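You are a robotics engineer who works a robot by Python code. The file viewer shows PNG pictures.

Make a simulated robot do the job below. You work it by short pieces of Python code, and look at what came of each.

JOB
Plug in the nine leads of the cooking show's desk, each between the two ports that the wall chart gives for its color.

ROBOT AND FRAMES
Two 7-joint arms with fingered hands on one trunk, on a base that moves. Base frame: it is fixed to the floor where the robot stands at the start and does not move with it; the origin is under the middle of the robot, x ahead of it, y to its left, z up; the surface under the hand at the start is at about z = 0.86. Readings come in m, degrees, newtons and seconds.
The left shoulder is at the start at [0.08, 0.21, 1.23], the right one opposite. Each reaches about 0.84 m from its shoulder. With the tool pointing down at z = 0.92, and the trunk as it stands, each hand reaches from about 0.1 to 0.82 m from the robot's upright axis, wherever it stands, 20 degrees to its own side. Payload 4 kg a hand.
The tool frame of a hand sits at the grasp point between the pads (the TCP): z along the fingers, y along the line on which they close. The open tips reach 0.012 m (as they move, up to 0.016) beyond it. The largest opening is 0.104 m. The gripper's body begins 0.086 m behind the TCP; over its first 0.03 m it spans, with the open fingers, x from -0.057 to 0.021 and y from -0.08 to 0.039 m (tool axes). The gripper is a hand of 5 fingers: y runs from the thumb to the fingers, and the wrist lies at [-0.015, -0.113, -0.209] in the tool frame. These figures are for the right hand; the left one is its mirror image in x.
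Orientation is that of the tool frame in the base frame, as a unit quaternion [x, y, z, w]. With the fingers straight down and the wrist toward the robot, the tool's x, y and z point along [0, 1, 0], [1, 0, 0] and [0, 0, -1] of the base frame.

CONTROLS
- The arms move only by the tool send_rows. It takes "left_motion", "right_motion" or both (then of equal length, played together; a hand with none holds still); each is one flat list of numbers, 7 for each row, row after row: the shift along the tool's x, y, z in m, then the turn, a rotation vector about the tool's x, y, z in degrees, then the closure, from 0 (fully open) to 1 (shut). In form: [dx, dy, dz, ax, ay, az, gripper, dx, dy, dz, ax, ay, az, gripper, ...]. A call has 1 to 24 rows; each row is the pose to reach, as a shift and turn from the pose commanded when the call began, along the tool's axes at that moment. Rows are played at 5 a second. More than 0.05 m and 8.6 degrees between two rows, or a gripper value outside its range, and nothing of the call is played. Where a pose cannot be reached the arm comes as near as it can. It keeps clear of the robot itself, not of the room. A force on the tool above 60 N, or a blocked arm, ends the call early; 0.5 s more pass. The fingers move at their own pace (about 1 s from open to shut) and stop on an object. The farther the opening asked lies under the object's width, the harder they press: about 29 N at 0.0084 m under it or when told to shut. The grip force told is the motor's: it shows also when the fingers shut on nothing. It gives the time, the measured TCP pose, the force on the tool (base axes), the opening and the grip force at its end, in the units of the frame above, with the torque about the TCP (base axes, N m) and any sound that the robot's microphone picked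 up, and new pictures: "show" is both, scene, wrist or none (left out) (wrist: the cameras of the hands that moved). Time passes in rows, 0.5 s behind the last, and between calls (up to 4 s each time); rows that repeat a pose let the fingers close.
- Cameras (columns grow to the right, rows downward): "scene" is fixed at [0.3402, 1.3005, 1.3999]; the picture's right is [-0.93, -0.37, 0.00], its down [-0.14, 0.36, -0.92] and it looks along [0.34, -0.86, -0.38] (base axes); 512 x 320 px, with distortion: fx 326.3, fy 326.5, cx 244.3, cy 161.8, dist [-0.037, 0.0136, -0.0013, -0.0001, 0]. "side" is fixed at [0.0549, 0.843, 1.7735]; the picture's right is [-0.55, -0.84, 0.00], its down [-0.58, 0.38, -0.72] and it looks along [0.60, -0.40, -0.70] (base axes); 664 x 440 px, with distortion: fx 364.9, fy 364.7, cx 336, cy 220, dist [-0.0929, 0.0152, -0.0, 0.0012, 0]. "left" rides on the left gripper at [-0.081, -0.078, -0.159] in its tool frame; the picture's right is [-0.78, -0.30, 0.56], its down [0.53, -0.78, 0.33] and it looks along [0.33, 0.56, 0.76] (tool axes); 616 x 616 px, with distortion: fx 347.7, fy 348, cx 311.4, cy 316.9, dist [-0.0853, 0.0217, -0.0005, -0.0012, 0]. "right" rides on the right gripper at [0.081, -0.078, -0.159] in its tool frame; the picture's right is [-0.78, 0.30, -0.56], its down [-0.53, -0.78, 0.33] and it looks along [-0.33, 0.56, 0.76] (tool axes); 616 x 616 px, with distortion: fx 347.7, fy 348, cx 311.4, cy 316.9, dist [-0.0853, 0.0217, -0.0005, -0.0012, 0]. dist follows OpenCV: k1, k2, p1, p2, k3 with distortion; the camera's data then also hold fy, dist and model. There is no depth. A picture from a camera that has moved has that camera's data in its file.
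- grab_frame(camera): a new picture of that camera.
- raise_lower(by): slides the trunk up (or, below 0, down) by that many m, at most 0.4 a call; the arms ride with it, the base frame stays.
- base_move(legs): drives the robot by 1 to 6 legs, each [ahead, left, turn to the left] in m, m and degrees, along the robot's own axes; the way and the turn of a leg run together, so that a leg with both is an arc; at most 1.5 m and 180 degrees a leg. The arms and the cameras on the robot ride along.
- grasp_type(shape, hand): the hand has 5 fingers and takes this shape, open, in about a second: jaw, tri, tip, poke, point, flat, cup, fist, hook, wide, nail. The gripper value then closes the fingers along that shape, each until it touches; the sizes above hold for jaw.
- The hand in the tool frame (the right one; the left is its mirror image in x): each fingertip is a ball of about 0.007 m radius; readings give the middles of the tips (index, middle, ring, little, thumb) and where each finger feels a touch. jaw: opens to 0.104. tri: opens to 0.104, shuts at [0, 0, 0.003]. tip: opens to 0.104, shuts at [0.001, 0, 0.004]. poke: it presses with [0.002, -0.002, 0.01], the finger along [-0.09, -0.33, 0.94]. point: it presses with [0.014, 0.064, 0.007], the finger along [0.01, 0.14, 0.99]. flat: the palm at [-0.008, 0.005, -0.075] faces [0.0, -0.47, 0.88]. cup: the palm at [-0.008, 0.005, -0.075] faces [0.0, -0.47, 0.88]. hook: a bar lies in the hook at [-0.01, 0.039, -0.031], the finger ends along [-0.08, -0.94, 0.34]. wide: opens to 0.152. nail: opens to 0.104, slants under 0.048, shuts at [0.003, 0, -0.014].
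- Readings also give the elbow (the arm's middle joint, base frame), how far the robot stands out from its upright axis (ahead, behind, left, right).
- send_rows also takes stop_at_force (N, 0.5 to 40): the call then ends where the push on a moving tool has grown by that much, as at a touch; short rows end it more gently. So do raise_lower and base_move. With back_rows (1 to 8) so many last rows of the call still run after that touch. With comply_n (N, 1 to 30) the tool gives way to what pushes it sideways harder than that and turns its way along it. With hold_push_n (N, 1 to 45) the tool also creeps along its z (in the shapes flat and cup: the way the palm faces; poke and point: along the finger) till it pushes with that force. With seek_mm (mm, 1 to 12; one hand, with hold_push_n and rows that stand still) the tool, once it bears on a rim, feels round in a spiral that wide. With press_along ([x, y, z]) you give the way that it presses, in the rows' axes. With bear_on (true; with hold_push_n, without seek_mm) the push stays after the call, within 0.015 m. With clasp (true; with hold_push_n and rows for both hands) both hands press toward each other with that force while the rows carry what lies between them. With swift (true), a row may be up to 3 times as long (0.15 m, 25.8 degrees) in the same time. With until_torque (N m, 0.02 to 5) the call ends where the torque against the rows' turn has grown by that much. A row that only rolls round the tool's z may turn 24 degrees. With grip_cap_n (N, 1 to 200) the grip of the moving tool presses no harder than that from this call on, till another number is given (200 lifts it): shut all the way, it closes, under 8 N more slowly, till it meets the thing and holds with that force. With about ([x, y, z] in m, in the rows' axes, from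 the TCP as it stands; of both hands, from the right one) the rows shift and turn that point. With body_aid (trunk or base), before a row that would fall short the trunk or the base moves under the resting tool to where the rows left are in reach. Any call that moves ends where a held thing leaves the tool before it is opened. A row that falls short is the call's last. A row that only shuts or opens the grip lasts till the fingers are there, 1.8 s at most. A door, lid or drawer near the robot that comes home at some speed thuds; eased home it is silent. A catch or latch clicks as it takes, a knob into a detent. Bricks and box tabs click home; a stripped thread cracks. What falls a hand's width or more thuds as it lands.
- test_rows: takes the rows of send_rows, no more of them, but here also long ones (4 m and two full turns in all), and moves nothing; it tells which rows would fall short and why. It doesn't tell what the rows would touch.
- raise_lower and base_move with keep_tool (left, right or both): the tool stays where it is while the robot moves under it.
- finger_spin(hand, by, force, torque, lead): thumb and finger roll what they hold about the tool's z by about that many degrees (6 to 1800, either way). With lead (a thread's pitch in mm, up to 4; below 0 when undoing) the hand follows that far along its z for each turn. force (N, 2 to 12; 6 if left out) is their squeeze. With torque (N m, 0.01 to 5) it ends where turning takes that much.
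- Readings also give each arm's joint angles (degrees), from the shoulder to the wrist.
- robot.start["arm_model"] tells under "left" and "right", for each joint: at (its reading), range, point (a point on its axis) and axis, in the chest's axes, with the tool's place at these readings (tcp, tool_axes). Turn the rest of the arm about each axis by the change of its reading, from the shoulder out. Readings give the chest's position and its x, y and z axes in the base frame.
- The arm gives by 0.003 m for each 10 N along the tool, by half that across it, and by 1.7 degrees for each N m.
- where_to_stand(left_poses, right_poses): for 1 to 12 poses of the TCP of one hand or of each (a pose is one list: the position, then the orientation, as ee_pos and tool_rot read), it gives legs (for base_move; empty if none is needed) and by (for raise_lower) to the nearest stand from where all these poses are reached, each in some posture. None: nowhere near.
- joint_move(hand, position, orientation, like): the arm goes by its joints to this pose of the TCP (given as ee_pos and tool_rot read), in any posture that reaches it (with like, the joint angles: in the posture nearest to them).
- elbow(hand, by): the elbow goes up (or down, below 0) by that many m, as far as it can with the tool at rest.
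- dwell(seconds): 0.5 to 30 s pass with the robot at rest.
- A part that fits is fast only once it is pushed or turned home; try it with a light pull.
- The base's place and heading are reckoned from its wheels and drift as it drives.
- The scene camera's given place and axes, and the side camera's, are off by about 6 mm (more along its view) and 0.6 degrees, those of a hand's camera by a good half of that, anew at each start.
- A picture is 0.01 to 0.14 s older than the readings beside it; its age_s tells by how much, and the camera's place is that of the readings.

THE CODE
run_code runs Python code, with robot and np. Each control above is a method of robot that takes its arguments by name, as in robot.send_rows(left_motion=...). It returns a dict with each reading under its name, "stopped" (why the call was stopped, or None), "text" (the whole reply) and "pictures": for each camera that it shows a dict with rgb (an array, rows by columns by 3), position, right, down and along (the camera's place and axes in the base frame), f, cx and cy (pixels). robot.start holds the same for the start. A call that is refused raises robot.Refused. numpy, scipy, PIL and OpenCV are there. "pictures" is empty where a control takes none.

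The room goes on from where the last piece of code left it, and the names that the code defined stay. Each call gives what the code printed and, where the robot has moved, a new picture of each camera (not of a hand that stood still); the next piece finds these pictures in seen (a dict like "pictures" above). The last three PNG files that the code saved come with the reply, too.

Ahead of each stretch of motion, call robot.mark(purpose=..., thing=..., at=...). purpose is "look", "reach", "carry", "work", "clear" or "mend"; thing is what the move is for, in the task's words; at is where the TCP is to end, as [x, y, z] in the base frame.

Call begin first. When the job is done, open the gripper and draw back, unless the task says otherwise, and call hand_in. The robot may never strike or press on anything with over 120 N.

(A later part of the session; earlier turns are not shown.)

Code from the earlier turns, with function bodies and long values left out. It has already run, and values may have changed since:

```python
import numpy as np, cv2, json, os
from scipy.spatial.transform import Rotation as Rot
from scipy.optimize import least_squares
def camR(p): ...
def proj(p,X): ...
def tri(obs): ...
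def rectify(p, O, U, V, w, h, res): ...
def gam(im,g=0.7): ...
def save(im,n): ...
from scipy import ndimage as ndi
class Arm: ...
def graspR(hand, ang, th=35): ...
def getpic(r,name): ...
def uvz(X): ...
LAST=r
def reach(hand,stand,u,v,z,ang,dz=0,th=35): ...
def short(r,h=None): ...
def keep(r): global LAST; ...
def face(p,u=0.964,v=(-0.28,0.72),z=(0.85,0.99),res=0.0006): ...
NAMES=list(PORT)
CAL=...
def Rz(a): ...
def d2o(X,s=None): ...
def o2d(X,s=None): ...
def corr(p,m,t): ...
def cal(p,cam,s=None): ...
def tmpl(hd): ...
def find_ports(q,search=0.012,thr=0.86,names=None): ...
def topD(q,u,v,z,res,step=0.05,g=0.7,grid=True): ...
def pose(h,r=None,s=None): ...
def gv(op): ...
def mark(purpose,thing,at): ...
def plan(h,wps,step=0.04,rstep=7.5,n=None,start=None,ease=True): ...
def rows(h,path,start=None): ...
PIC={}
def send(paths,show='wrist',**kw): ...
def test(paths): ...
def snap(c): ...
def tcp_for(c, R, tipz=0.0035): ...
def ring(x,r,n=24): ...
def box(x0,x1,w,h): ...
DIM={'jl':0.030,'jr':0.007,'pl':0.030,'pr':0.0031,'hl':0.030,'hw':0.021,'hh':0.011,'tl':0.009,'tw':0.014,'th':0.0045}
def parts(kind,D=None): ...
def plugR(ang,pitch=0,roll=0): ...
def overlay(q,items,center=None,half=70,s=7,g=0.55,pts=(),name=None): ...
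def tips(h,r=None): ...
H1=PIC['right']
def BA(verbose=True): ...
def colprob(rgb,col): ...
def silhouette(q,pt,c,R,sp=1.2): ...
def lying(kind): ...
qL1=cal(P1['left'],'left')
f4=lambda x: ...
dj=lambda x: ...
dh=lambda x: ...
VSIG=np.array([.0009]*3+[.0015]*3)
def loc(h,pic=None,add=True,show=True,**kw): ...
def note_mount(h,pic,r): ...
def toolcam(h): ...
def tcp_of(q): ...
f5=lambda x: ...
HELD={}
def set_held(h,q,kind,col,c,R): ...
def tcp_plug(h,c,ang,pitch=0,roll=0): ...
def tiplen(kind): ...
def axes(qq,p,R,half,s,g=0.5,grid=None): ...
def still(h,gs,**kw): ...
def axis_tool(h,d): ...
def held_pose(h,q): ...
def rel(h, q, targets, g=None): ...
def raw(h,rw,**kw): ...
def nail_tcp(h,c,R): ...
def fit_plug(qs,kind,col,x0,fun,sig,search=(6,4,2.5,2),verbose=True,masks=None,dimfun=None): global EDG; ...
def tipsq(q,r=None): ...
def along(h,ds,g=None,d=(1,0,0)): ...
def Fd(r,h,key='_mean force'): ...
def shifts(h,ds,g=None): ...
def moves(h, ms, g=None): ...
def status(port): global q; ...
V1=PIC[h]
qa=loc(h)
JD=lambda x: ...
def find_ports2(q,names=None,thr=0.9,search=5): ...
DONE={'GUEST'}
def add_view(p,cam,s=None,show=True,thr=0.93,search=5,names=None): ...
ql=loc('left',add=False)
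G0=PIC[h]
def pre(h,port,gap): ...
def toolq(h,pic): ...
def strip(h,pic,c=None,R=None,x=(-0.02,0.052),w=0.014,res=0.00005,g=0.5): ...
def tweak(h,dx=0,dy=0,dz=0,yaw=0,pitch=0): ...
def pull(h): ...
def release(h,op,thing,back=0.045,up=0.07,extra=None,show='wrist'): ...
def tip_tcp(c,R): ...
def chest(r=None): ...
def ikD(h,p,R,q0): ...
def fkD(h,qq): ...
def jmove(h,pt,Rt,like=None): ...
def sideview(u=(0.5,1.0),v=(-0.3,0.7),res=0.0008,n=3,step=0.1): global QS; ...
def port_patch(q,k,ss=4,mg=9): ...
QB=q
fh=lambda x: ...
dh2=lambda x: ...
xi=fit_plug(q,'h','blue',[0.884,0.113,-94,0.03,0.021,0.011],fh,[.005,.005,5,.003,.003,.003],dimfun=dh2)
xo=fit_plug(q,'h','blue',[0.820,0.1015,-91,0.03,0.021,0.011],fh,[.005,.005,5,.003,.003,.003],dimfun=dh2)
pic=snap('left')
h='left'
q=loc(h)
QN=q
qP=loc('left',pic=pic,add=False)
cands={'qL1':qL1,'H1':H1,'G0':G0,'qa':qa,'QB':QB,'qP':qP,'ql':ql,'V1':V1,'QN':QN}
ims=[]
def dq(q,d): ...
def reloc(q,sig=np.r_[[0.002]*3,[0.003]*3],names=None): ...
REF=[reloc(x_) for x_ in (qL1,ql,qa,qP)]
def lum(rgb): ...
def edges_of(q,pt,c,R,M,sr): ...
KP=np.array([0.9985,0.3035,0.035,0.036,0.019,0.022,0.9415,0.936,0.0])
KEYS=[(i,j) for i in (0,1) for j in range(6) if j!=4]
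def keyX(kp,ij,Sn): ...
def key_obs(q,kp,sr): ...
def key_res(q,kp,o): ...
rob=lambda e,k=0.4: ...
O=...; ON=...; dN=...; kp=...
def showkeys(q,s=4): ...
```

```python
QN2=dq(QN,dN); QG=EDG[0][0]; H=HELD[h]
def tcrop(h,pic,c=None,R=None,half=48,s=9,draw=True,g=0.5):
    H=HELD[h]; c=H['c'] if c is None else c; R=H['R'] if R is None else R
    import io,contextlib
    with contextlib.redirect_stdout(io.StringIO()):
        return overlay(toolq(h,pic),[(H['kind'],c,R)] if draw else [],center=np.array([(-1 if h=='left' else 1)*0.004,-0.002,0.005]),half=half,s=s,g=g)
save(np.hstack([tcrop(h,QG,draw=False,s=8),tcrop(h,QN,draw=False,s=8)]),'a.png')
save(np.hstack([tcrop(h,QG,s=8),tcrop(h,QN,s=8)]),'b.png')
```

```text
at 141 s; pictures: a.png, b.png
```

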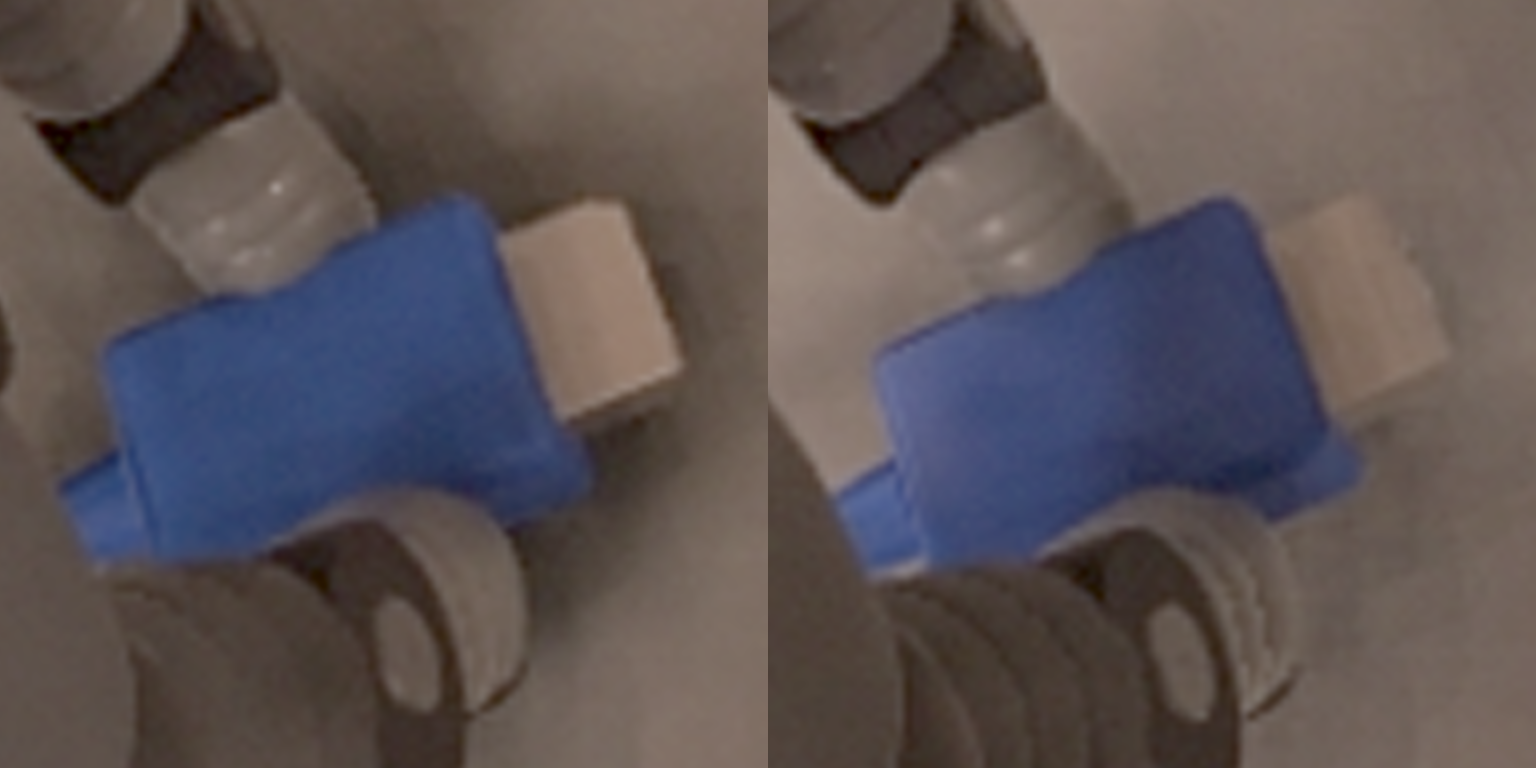

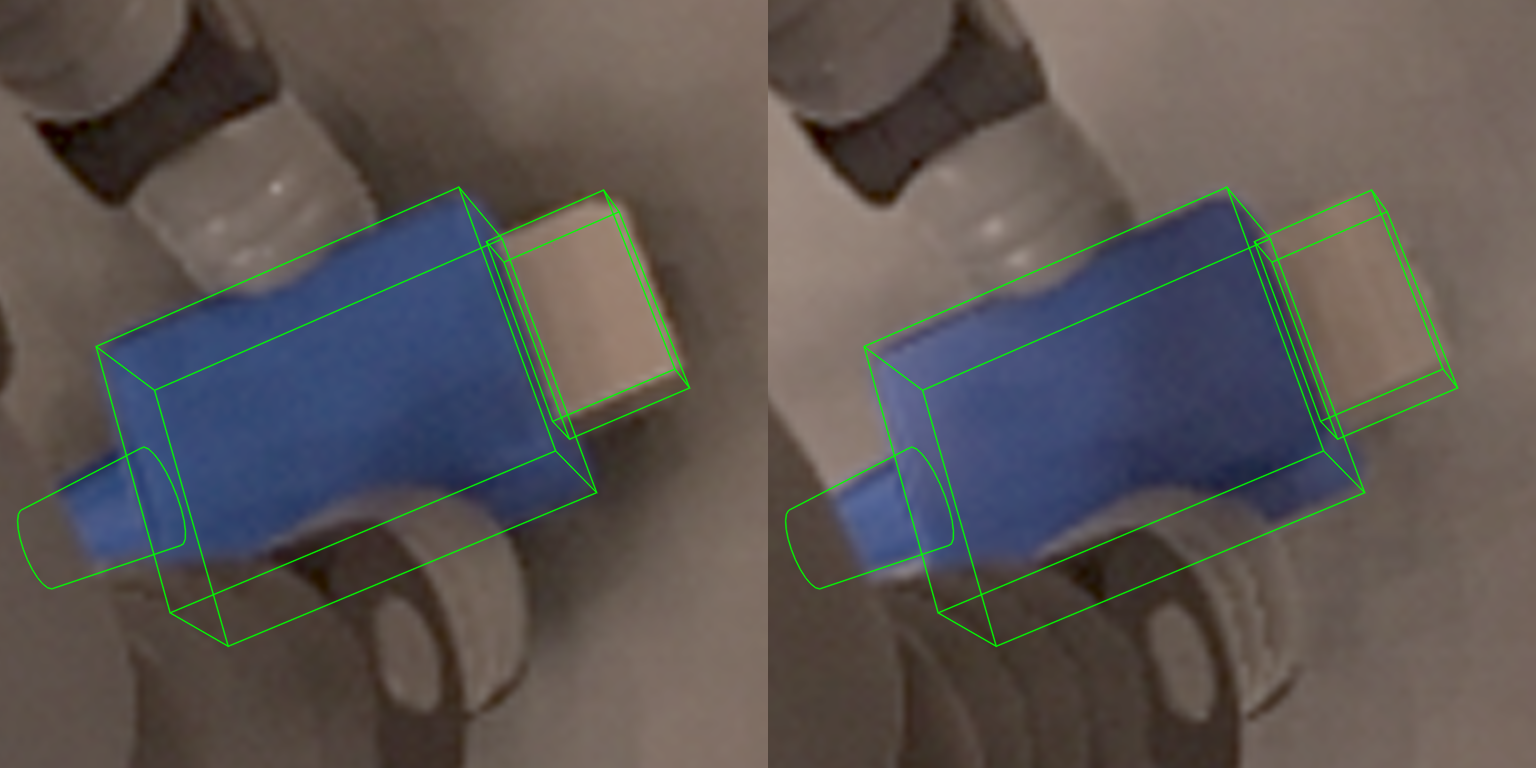

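```python
def lockeys(q,verbose=True):
    d=np.zeros(6)
    for sr in (4,2.5,2):
        kk=kp.copy(); kk[7]=kk[6]-1e-5
        o=key_obs(dq(q,d),kk,sr)
        if o is None or len(o[0])<150: return q
        d=least_squares(lambda d:np.r_[rob(key_res(dq(q,d),kk,o))*0.25,d/VSIG],d,x_scale=VSIG).x
    q2=dq(q,d)
    if verbose: print('   keys n',len(o[0]),'med',np.median(abs(key_res(q2,kk,o))).round(2),'shift mm',((q2['position']-q['position'])*1e3).round(1),np.degrees(d[3:]).round(2))
    return q2
q=lockeys(QN); c,Rp=held_pose(h,q); print((c-pre(h,'OUT',0))*1e3,Rot.from_matrix(Rp).as_euler('ZYX',degrees=True))
ZOFF=0.0
T=[tcp_plug(h,pre(h,'OUT',gp),0) for gp in (0.012,0.004,-0.002,-0.007,-0.0105)]
mark('work','blue lead, first plug into OUT',T[-1][0])
r=raw(h,rel(h,q,T),stop_at_force=4)
q=lockeys(cal(PIC[h],h)|{'h':h}); c,Rp=held_pose(h,q); print((c-pre(h,'OUT',0))*1e3,Rot.from_matrix(Rp).as_euler('ZYX',degrees=True))
save(tcrop(h,PIC[h],half=56,s=8),'a.png')
```

```text
keys n 1077 med 0.17 shift mm [ 0.7 -0.1  0.3] [-0.06  0.03 -0.02]
[-20.6118  -2.5806  -2.2411] [ 0.1554 -0.0036  0.1663]
left t 142.6 pos [0.8345, 0.5284, 0.8874] F [-0.1, -1.4, -0.1] M [0.03, 0.02, 0.04] open 0.0121 grip 11.4 q [6.1, 48.0, -45.6, 54.9, -6.8, -100.3, 121.8] elb [0.5154, 0.4888, 1.0587]
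  stopped: stopped in row 5 (left hand): the force on the tool changed by as much as was asked; the commanded pose now lies on the row's line, as far along as the tool got {'left_touch': [[-0.0017, 0.0101, 0.0042], None, None, None, [-0.0007, -0.0107, 0.003]], "left joints allow a turn about the tool's z of": [130.0, -70.0], 'stopped in row 5 (left hand)': "the force on the tool changed by as much as was asked; the commanded pose now lies on the row's line, as far along as the tool got"}
   D [0.9395 0.2993 0.8874] F desk [-0.5 -1.3 -0.1]
   keys n 1072 med 0.18 shift mm [ 0.5 -0.8 -1. ] [-0.13  0.04 -0.01]
[ 1.1984  0.0368 -0.8234] [ 0.0824 -0.0172  0.1772]
at 143 s; pictures: scene, left, side, a.png
```

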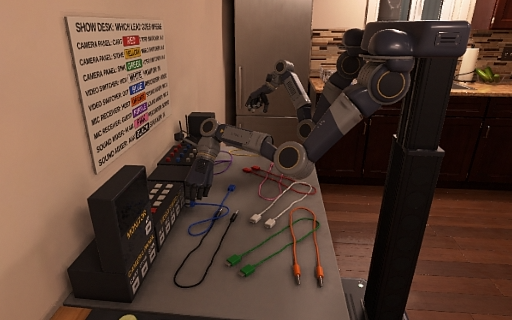

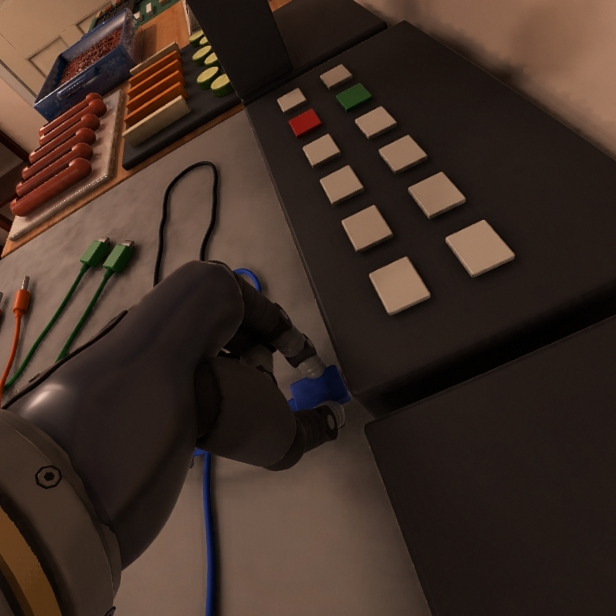

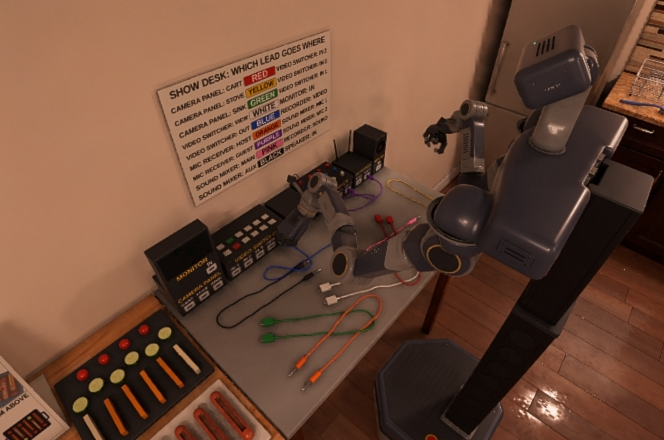

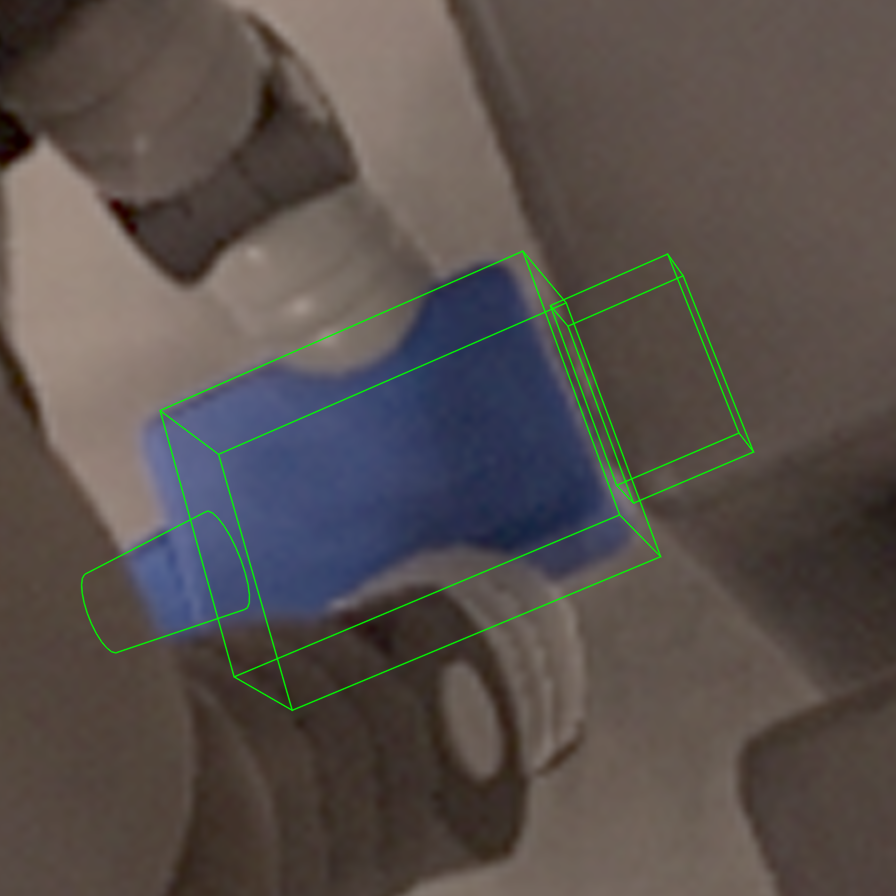

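```python
print(r['text'])
QI=q
save(np.hstack([tcrop(h,QN,draw=False,half=56,s=7),tcrop(h,PIC[h],draw=False,half=56,s=7)]),'a.png')
sc=[robot.grab_frame(camera='scene')['pictures']['scene'] for i in range(4)]; a=dict(sc[0]); a['rgb']=np.mean([s['rgb'] for s in sc],0).astype(np.uint8); qc=cal(a,'scene')
overlay(qc,[('h',c,Rp)],half=25,s=16,name='b.png',pts=[(CAL['port']['OUT'],0.0005),(CAL['port']['VIEW'],0.0005)],g=0.5)
```

```text
t: 142.6
left_ee_pos: [0.8345, 0.5284, 0.8874]
left_tool_rot: [-0.138, 0.983, 0.019, 0.122]
left_wrist_force: [-0.1, -1.4, -0.1]
left_moment: [0.03, 0.02, 0.04]
left_opening: 0.0121
left_grip_force: 11.4
left_shape: tip
left_fingertips: [[-0.0004, 0.0121, 0.0042], [0.0085, -0.0011, -0.0592], [0.0255, -0.0049, -0.0657], [0.0362, -0.0052, -0.0704], [0.0005, -0.0162, 0.0029]]
left_touch: [[-0.0017, 0.0101, 0.0042], -, -, -, [-0.0007, -0.0107, 0.003]]
left_joint angles: [6.1, 48.0, -45.6, 54.9, -6.8, -100.3, 121.8]
left_elbow: [0.5154, 0.4888, 1.0587]
right_ee_pos: [0.8267, -0.0958, 1.02]
right_tool_rot: [0.74, 0.671, 0.03, -0.03]
right_wrist_force: [-0.2, -0.2, -0.1]
right_moment: [0.03, -0.04, 0.01]
right_opening: 0.0243
right_grip_force: 0.0
right_shape: nail
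right_fingertips: [[0.0011, 0.0198, -0.0135], [-0.0086, -0.0034, -0.0486], [-0.0247, -0.0066, -0.055], [-0.0356, -0.008, -0.063], [0.0012, -0.0196, -0.015]]
right_joint angles: [15.1, 29.4, 25.2, 110.6, 4.3, -103.9, -17.4]
right_elbow: [0.5549, -0.0004, 1.0022]
left joints allow a turn about the tool's z of: [130.0, -70.0]
trunk travel left (down, up): [-0.644, 0.196]
robot x, y, heading: [0.2962, 0.181, 14.2]
stands out: [0.622, 0.27, 0.321, 0.47]
chest position: [0.2968, 0.1814, 1.2686]
chest axes: [[0.9691, 0.2466, -0.003], [-0.2466, 0.9691, 0.0004], [0.003, 0.0004, 1.0]]
stopped in row 5 (left hand): the force on the tool changed by as much as was asked; the commanded pose now lies on the row's line, as far along as the tool got
crop origin 162 178 scale 16
at 143 s; pictures: a.png, b.png
```

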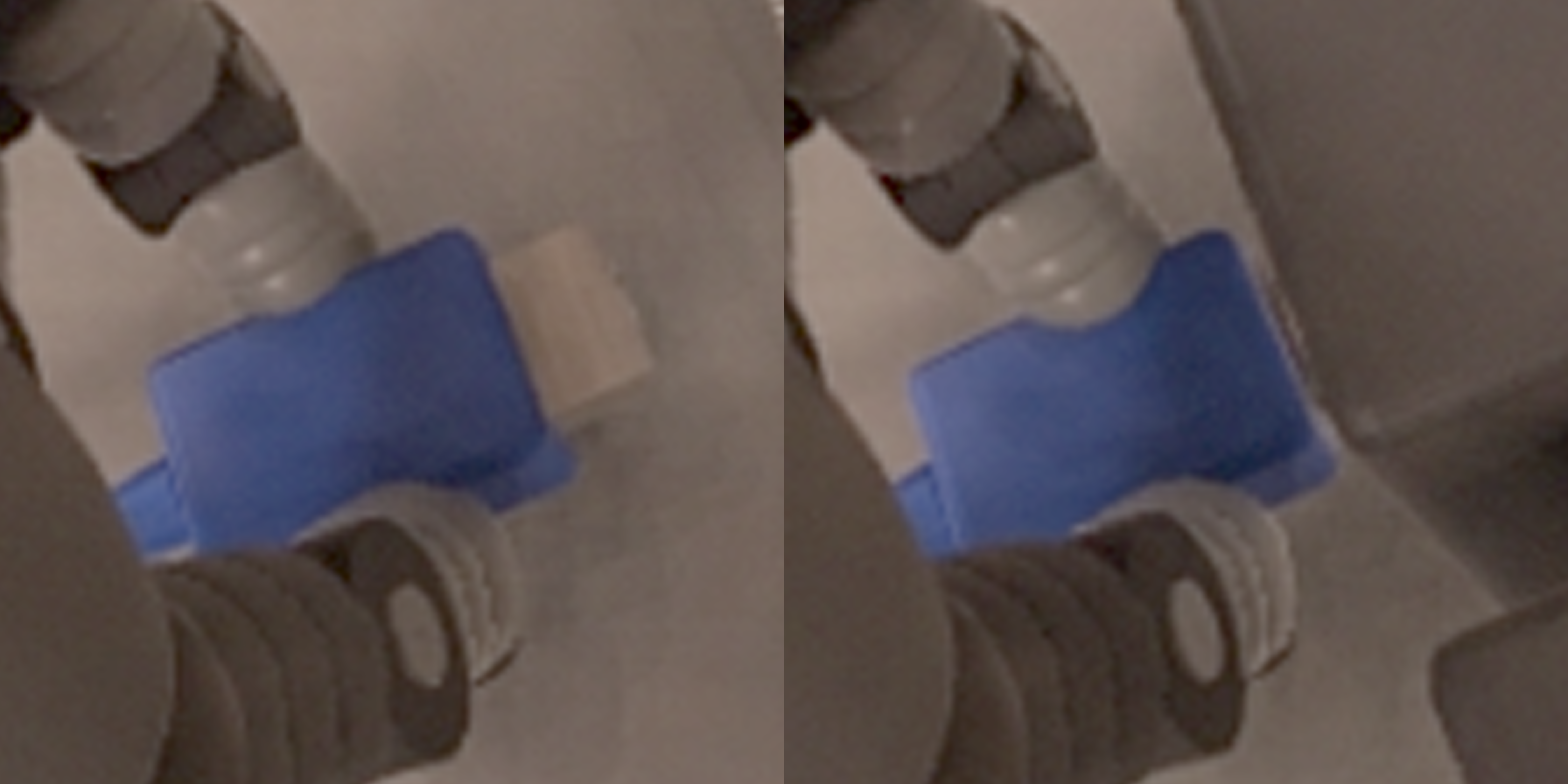

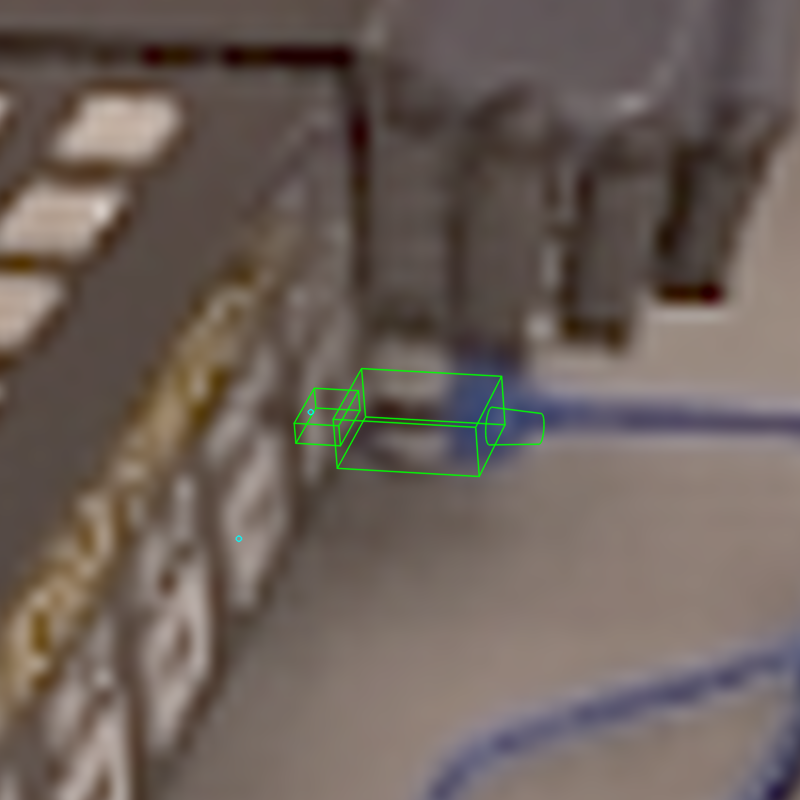

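```python
tweak(h,dx=-0.0022,dy=0.0004)
r=raw(h,shifts(h,[[-0.0005,-0.0003,0.0015]]))
def st(port,show=True):
    global q
    q=loc(h,add=False,show=False); q=lockeys(q,False); c,Rp=held_pose(h,q)
    print('  depth,v,z',((c-pre(h,port,0))*1e3).round(1),'ypr',Rot.from_matrix(Rp).as_euler('ZYX',degrees=True).round(1),'F,M',Fd(LAST,h),'heard',LAST.get('heard'))
    if show: save(tcrop(h,PIC[h],half=56,s=8),'a.png')
st('OUT')
r=raw(h,shifts(h,[[0,0,0]]*6),hold_push_n=7,press_along=axis_tool(h,[1,0,0]),grip_cap_n=26)
st('OUT')
```

```text
left t 143.1 pos [0.8346, 0.5286, 0.8894] F [-0.8, -0.7, 0.9] M [0.0, -0.02, -0.01] open 0.013 grip 8.6 q [6.1, 48.1, -45.6, 55.1, -6.8, -100.6, 121.8] elb [0.5141, 0.4886, 1.059]
  stopped: None {'left_touch': [[-0.0011, 0.0106, 0.0036], None, None, None, [-0.0009, -0.0111, 0.0031]], "left joints allow a turn about the tool's z of": [130.0, -70.0]}
   D [0.9397 0.2995 0.8894] F desk [-1.  -0.5  0.9]
  depth,v,z [-1.5 -0.4  1. ] ypr [ 0.1 -0.1  0.2] F,M (array([-0.95, -0.47,  0.9 ]), array([-0.005, -0.019, -0.01 ])) heard None
left t 144.9 pos [0.8353, 0.5297, 0.8885] F [-6.5, -3.1, 0.1] M [0.01, -0.01, 0.02] open 0.0113 grip 25.7 q [5.5, 48.8, -45.2, 53.6, -6.4, -100.1, 121.7] elb [0.5178, 0.4914, 1.0627]
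  stopped: None {'left_mean force': [-4.19, -1.18, 0.57], 'left_touch': [[-0.001, 0.0102, 0.0035], None, None, None, [0.0001, -0.0107, 0.003]], 'right_mean force': [0.09, -0.04, 0.28], "left joints allow a turn about the tool's z of": [130.0, -60.0]}
   D [0.9407 0.3004 0.8885] F desk [-7.1 -1.3  0.1]
  depth,v,z [ 0.6 -0.4  1.1] ypr [0.2 0.2 0.1] F,M (array([-4.35, -0.06,  0.57]), array([ 0.007, -0.012,  0.02 ])) heard None
at 145 s; pictures: scene, side, a.png
```

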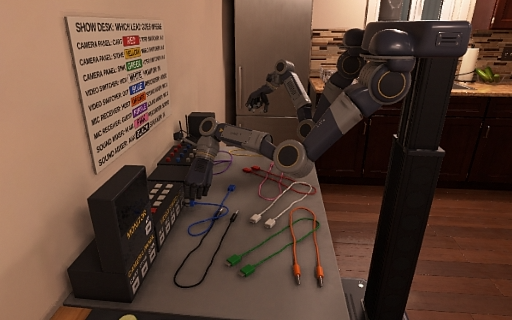

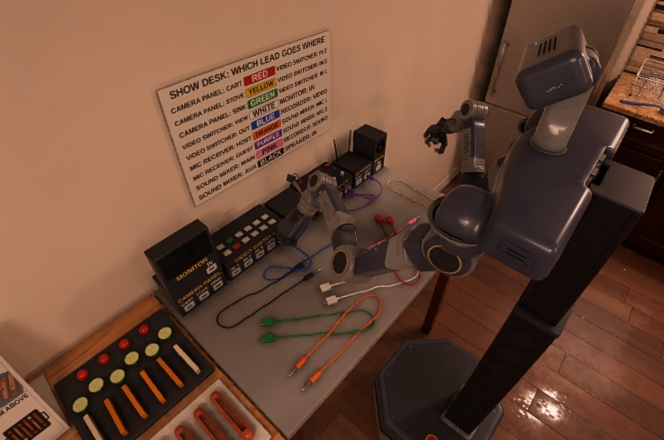

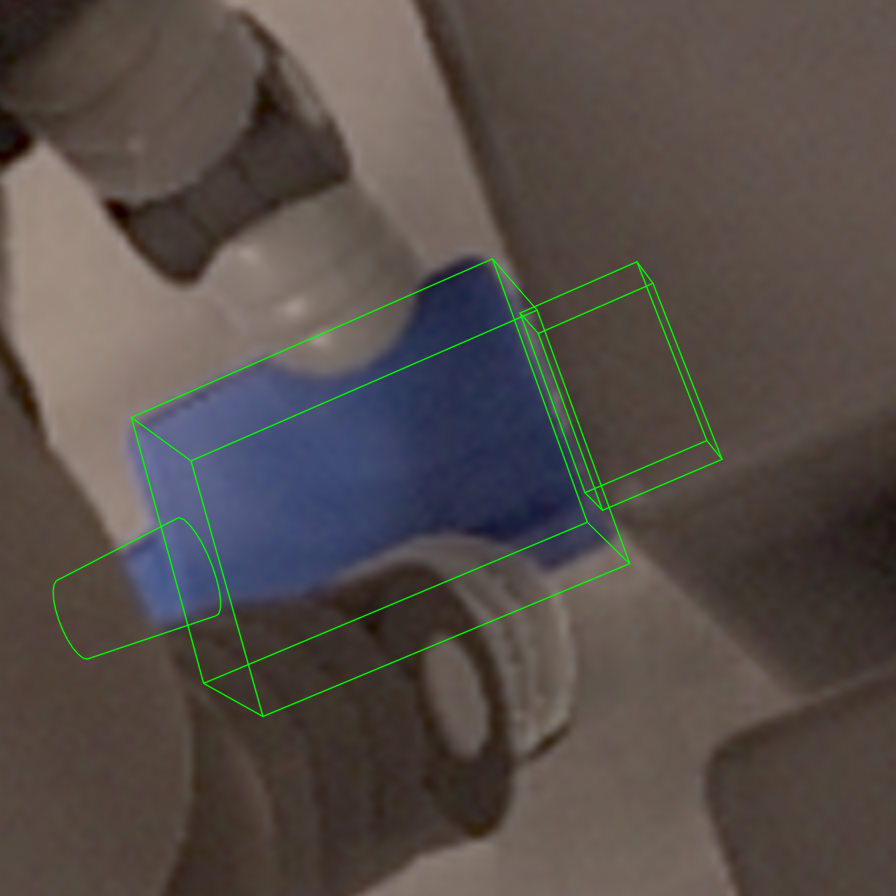

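```python
QJ=q
def rbox(l,w,hh,r=0.0015,n=3):
    P_=[]
    dirs=[np.array([np.cos(a)*np.cos(b),np.sin(a)*np.cos(b),np.sin(b)]) for a in np.linspace(0,np.pi/2,n) for b in np.linspace(0,np.pi/2,n)]
    for sx in(-1,1):
        for sy in(-1,1):
            for sz in(-1,1):
                s=np.array([sx,sy,sz])
                for d in dirs: P_.append(s*(np.array([l/2-r,w/2-r,hh/2-r])+r*d))
    return np.array(P_)
_parts=parts
def parts(kind,D=None):
    if kind=='r':
        D=D or DIM; return [rbox(D['hl'],D['hw'],D['hh'])]
    return _parts(kind,D)
def fmask(h,pic,rr):
    qt=toolq(h,pic); M=np.zeros((616,616),np.uint8); t=np.array(rr[h+'_fingertips'])
    for X,rad in ((t[0],0.0105),(t[4],0.0115),(t[4]+[0.003 if h=='left' else -0.003,-0.007,-0.010],0.014),(t[4]+[0.008 if h=='left' else -0.008,-0.012,-0.02],0.016)):
        uv=proj(qt,X); d=(X-qt['position'])@qt['along']; cv2.circle(M,tuple(uv.round().astype(int)),int(qt['f']*rad/d*1.05),1,-1)
    return M
H=HELD[h]; c_0=H['c'].copy(); R_0=H['R'].copy()
f6=lambda x:(c_0+R_0@x[:3],R_0@plugR(x[3],x[4],x[5]))
ims=[]
for nm,pc,x0 in (('grasp',QG,[0.0022,-0.0004,0,0,0,0]),('carry',QN,[0.0022,-0.0004,0,0,0,0]),('hit',QI,[0]*6),('now',QJ,[-0.001,0.0005,0,0,0,0])):
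    M=fmask(h,pc,LAST); qt=toolq(h,pc)
    x=fit_plug(qt,'r','blue',x0,f6,[0.003,0.003,0.003,5,8,5],masks=[M],search=(4,2.5,2,2))
    c,R=f6(x); im=tcrop(h,pc,c,R,half=44,s=7)
    cc=proj(qt,np.array([-0.004,-0.002,0.005])); x0_,y0_=int(cc[0])-44,int(cc[1])-44
    for e in EDG[0][3]: cv2.circle(im,(int((e[0]-x0_)*7+3),int((e[1]-y0_)*7+3)),2,(255,255,0),-1)
    ims.append(im)
save(np.vstack([np.hstack(ims[:2]),np.hstack(ims[2:])]),'a.png'); print(LAST['left_fingertips'])
```

```text
blue fit [ 0.0021 -0.0009  0.0012  0.3672 -5.7501 -0.4793] n 56 inl 42 med px 0.27
blue fit [ 0.0021 -0.0008  0.0007  1.8164 -4.2541 -0.5303] n 56 inl 47 med px 0.24
blue fit [ 0.0009 -0.0008  0.0025  2.7244 -1.7438  0.7661] n 57 inl 53 med px 0.14
blue fit [-0.0005 -0.      0.0017  1.8473  1.7724  0.6642] n 53 inl 50 med px 0.16
[[-0.0004, 0.0121, 0.0042], [0.0085, -0.0011, -0.0592], [0.0255, -0.0049, -0.0657], [0.0362, -0.0052, -0.0704], [-0.0006, -0.0146, 0.003]]
at 145 s; pictures: a.png
```

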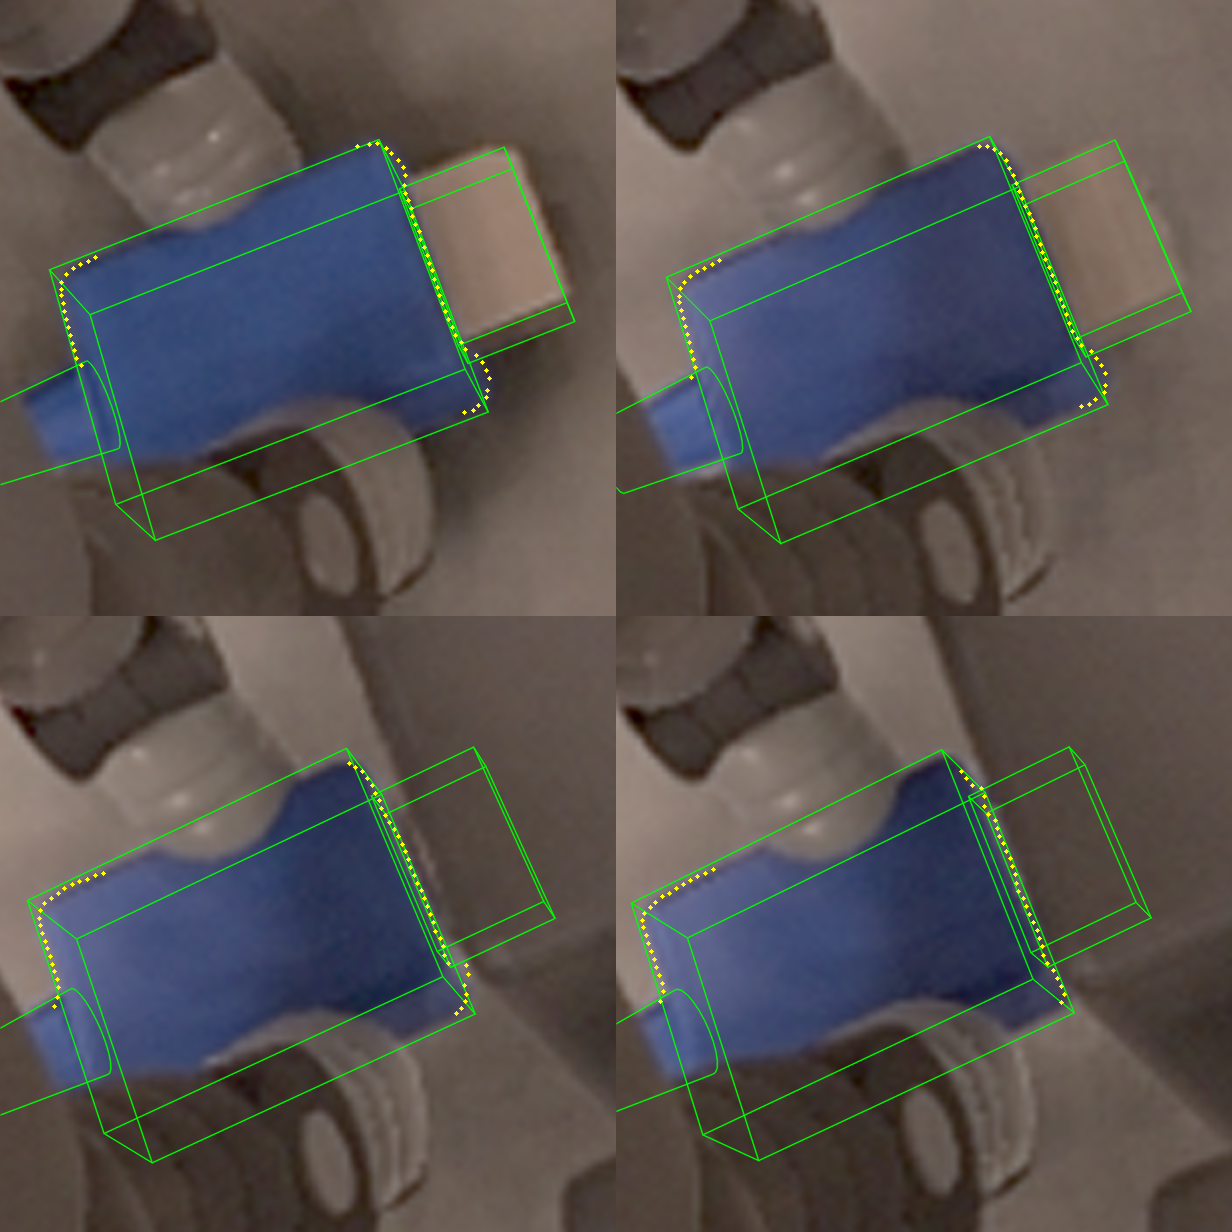

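```python
r=raw(h,shifts(h,[[0,0,0]]*3),hold_push_n=15,seek_mm=4,press_along=axis_tool(h,[1,0,0]),grip_cap_n=22)
st('OUT'); print(r['text'][-700:])
```

```text
left t 162.2 pos [0.8395, 0.5357, 0.8928] F [-11.2, -3.3, 3.4] M [-0.03, 0.08, 0.03] open 0.0119 grip 22.2 q [3.9, 51.2, -42.5, 49.1, -6.3, -100.4, 119.0] elb [0.5288, 0.4849, 1.0687]
  stopped: None {'left_mean force': [-6.17, -1.87, 0.94], 'left_touch': [[-0.0013, 0.0099, 0.0044], None, None, None, [0.0008, -0.0112, 0.003]], 'right_mean force': [0.04, -0.05, 0.02], "left joints allow a turn about the tool's z of": [210.0, -40.0], 'the left tool went since the first touch': [0.0028, 0.0076, 0.004]}
   D [0.9463 0.3051 0.8928] F desk [-11.7  -0.3   3.4]
  depth,v,z [5.1 6.3 5. ] ypr [0.8 2.8 0.4] F,M (array([-6.44, -0.21,  0.94]), array([-0.008,  0.085,  0.03 ])) heard None
g: 0.0243
right_grip_force: 0.2
right_shape: nail
right_fingertips: [[0.0011, 0.0198, -0.0135], [-0.0086, -0.0034, -0.0486], [-0.0247, -0.0066, -0.055], [-0.0356, -0.008, -0.063], [0.0012, -0.0196, -0.015]]
right_joint angles: [15.1, 29.5, 25.1, 110.3, 4.2, -103.7, -17.3]
right_elbow: [0.5557, 0.001, 0.9993]
left joints allow a turn about the tool's z of: [210.0, -40.0]
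the left tool went since the first touch: [0.0028, 0.0076, 0.004]
trunk travel left (down, up): [-0.644, 0.196]
robot x, y, heading: [0.2962, 0.1809, 14.2]
stands out: [0.629, 0.27, 0.312, 0.471]
chest position: [0.2945, 0.1781, 1.2693]
chest axes: [[0.9691, 0.2466, -0.0006], [-0.2466, 0.9691, 0.0007], [0.0008, -0.0005, 1.0]]
at 162 s; pictures: scene, left, side, a.png
```

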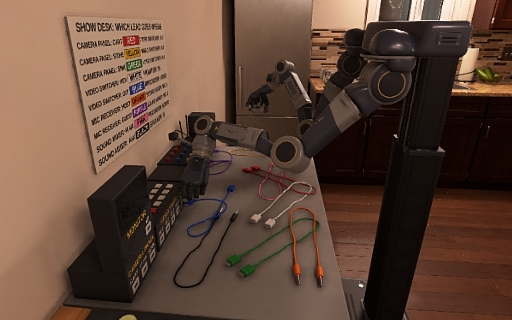

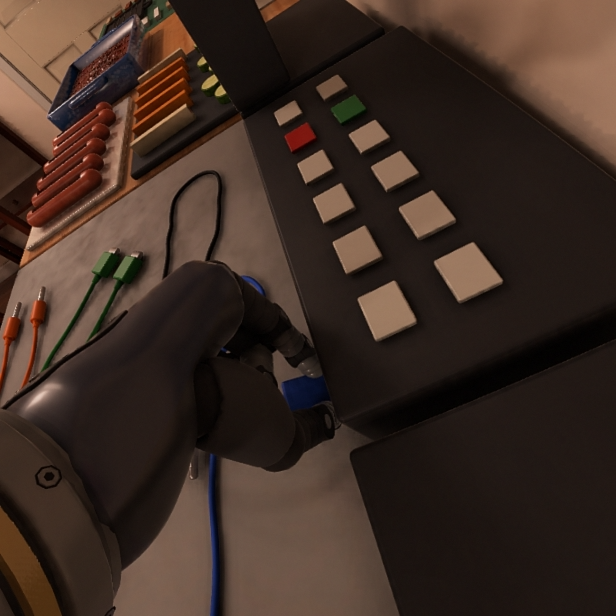

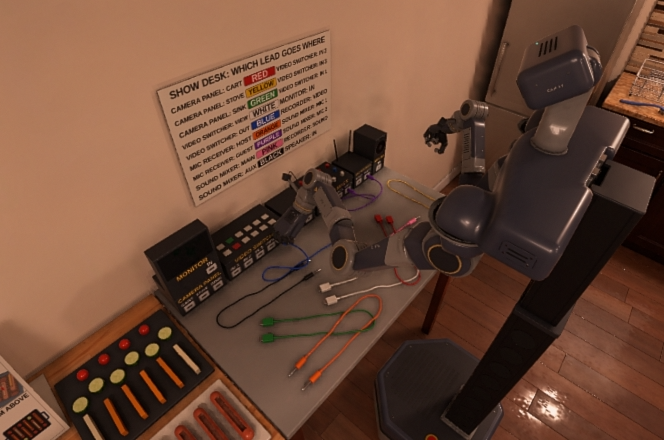

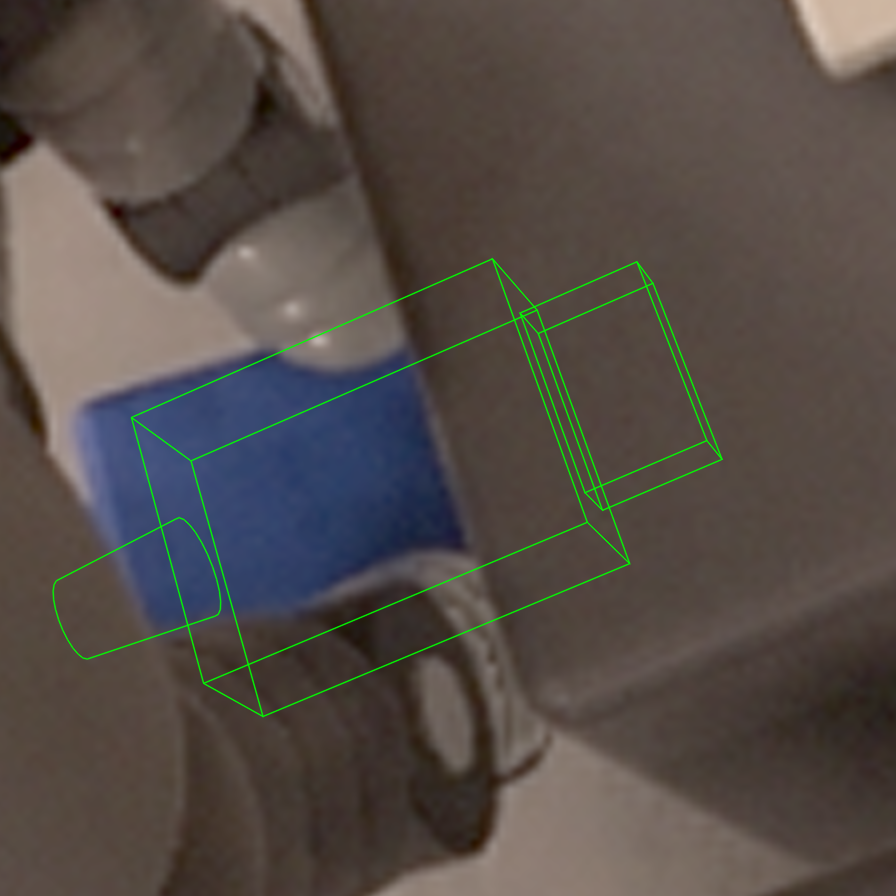

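```python
QK=q
def faceD(q,port,w=0.018,res=0.00008,u=None,g=0.5):
    X=CAL['port'][port]; n=int(2*w/res)
    im=gam(rectify(q,[X[0] if u is None else u,X[1]+w,X[2]+w],[0,-1,0],[0,0,-1],n,n,res),g).copy()
    for mm in range(-15,16,5):
        i=int((w+mm/1000)/res); cv2.line(im,(i,0),(i,12),(0,255,0),1); cv2.line(im,(0,i),(12,i),(0,255,0),1)
    return im
save(np.vstack([np.hstack([faceD(REF[2],'OUT'),faceD(REF[2],'VIDEO'),faceD(REF[2],'VIEW')]),np.hstack([faceD(REF[3],'OUT'),faceD(REF[3],'VIDEO'),faceD(REF[3],'SOUND')])]),'a.png')
c_,R_=lying('h')(xo[:3]); c2,R2=lying('h')(xi[:3])
save(np.hstack([overlay(REF[3],[],center=c_+R_[:,0]*0.008,half=40,s=9,g=0.5),overlay(QG,[],center=c_+R_[:,0]*0.008,half=45,s=8,g=0.5)]),'b.png')
```

```text
crop origin 301 471 scale 9
crop origin 364 442 scale 8
at 162 s; pictures: a.png, b.png
```

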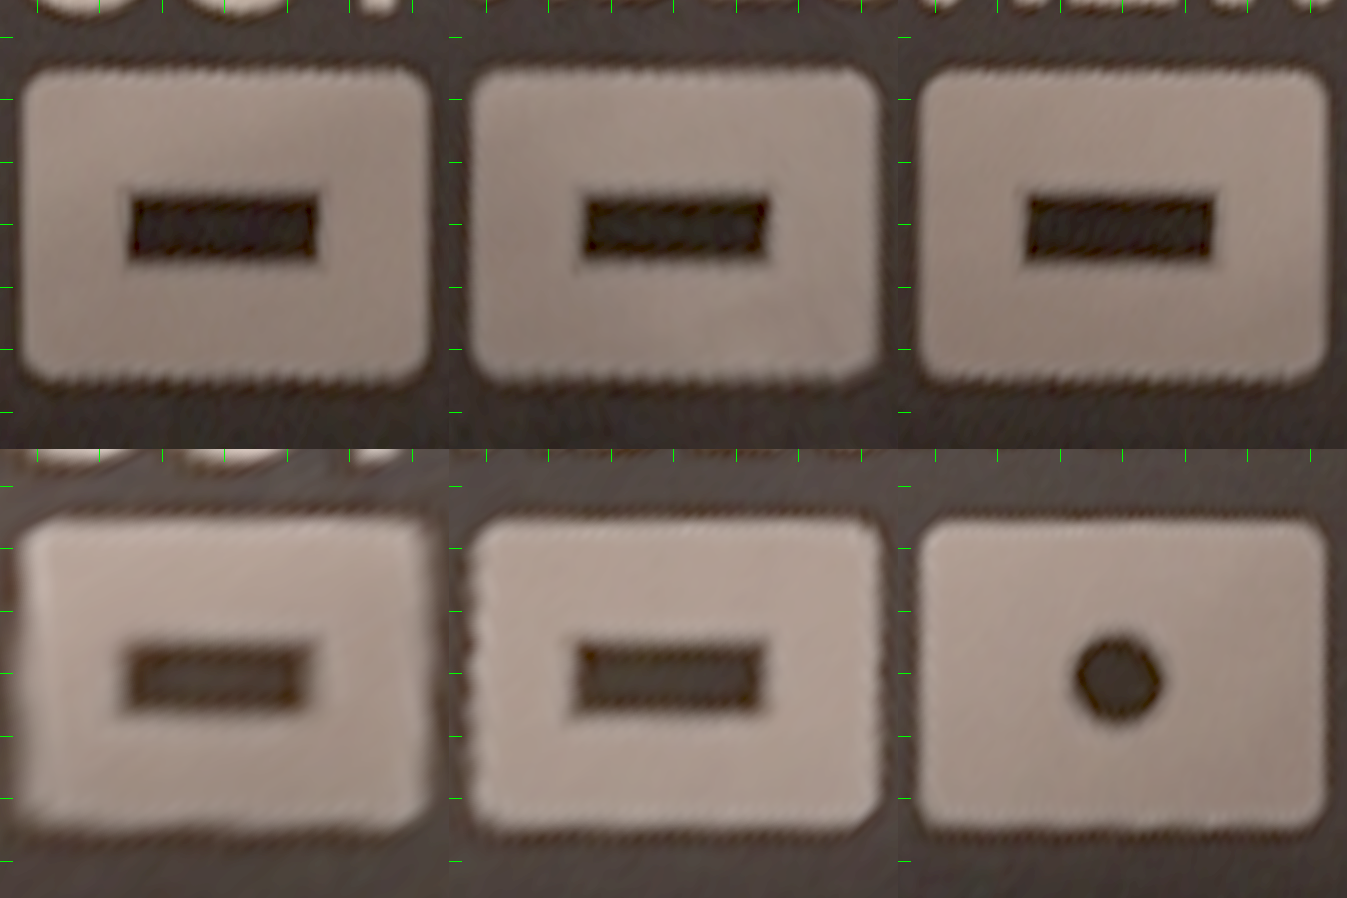

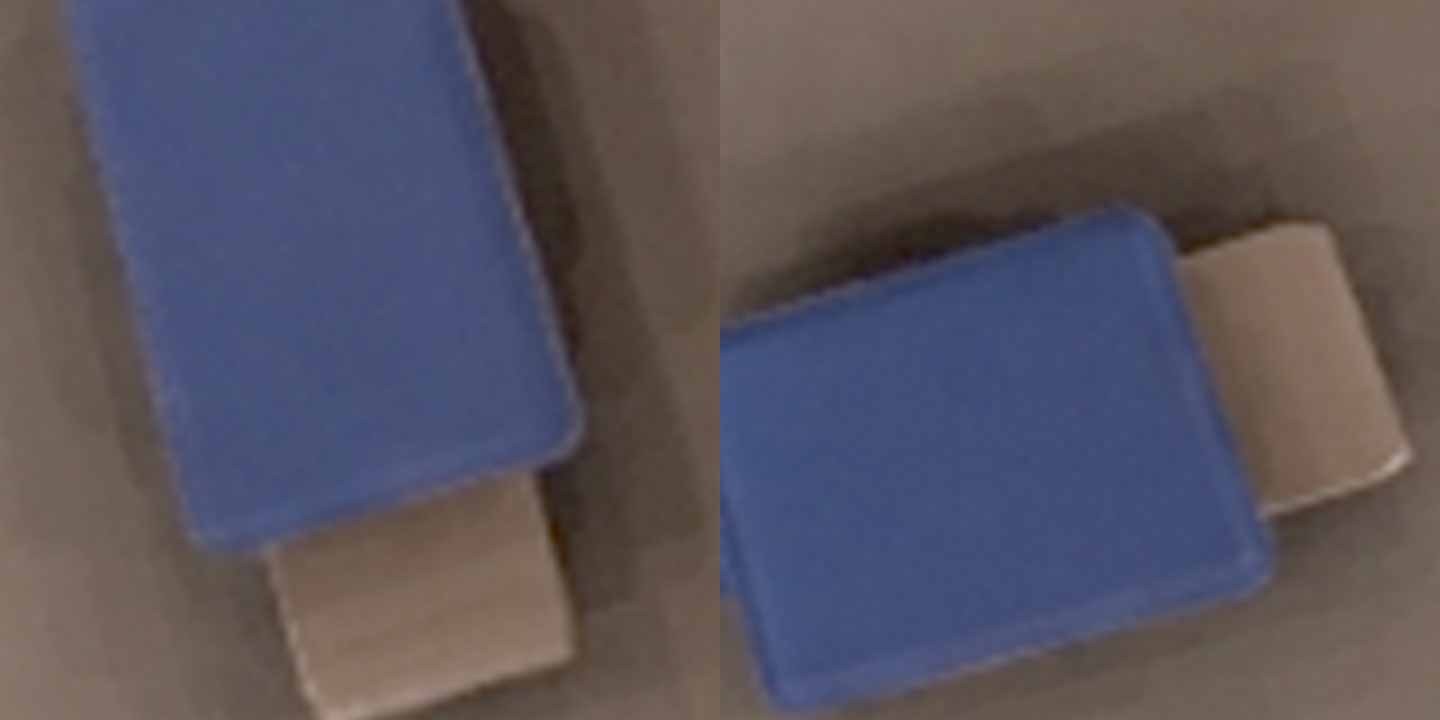

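```python
# near blue plug, unoccluded, in two well placed views
fz=lambda x:(np.array([x[0],x[1],x[6]+x[5]/2]),plugR(x[2])); 
def maskback(q,c,R):
    M=np.zeros((616,616),np.uint8); uv=proj(q,np.r_[ring(-0.0135,0.0048),ring(-0.03,0.0048)]@R.T+c); cv2.fillConvexPoly(M,cv2.convexHull(uv.round().astype(np.int32)),1)
    uv=proj(q,box(0.0135,0.024,0.015,0.005)@R.T+c); cv2.fillConvexPoly(M,cv2.convexHull(uv.round().astype(np.int32)),1); return M
c_,R_=lying('h')(xo[:3])
for rr_ in (0.001,0.0015,0.002):
    rbox.__defaults__=(rr_,3)
    x=fit_plug([REF[3],QG],'r','blue',[xo[0],xo[1],xo[2],0.0285,0.020,0.011,0.861],fz,[0.003,0.003,3,0.003,0.003,0.003,0.003],dimfun=dh2,masks=[maskback(REF[3],c_,R_),maskback(QG,c_,R_)],search=(4,2.5,2,2))
rbox.__defaults__=(0.0015,3)
qt=toolq(h,QK); M=fmask(h,QK,LAST)
uv=proj(QK,np.array([[0.9625,0.2,0.9365],[0.9625,0.5,0.9365],[1.05,0.5,0.9365],[1.05,0.2,0.9365]])); cv2.fillConvexPoly(M,uv.round().astype(np.int32),1)
x=fit_plug(qt,'r','blue',[-0.003,0.0008,0,0,-12,0],f6,[0.003,0.0006,0.003,5,10,2],masks=[M],search=(5,3,2,2))
c,R=f6(x); save(tcrop(h,QK,c,R,half=56,s=8),'a.png'); p_,Rt=tcp_of(QK); print('tip rel port mm',(p_+Rt@(c+R[:,0]*tiplen('h'))-CAL['port']['OUT'])*1e3)
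```

```text
blue fit [  0.8198   0.1025 -92.615    0.0302   0.0217   0.008    0.8566] n 211 inl 152 med px 0.24
blue fit [  0.8198   0.1022 -92.6771   0.0305   0.0217   0.0085   0.8565] n 223 inl 155 med px 0.29
blue fit [  0.8197   0.1021 -92.6854   0.0308   0.0218   0.0086   0.8566] n 222 inl 161 med px 0.25
blue fit [ -0.0048   0.0008   0.0011   2.991  -20.1241  -0.0462] n 38 inl 30 med px 0.14
tip rel port mm [-1.5365  8.5441 -2.6923]
at 162 s; pictures: a.png
```

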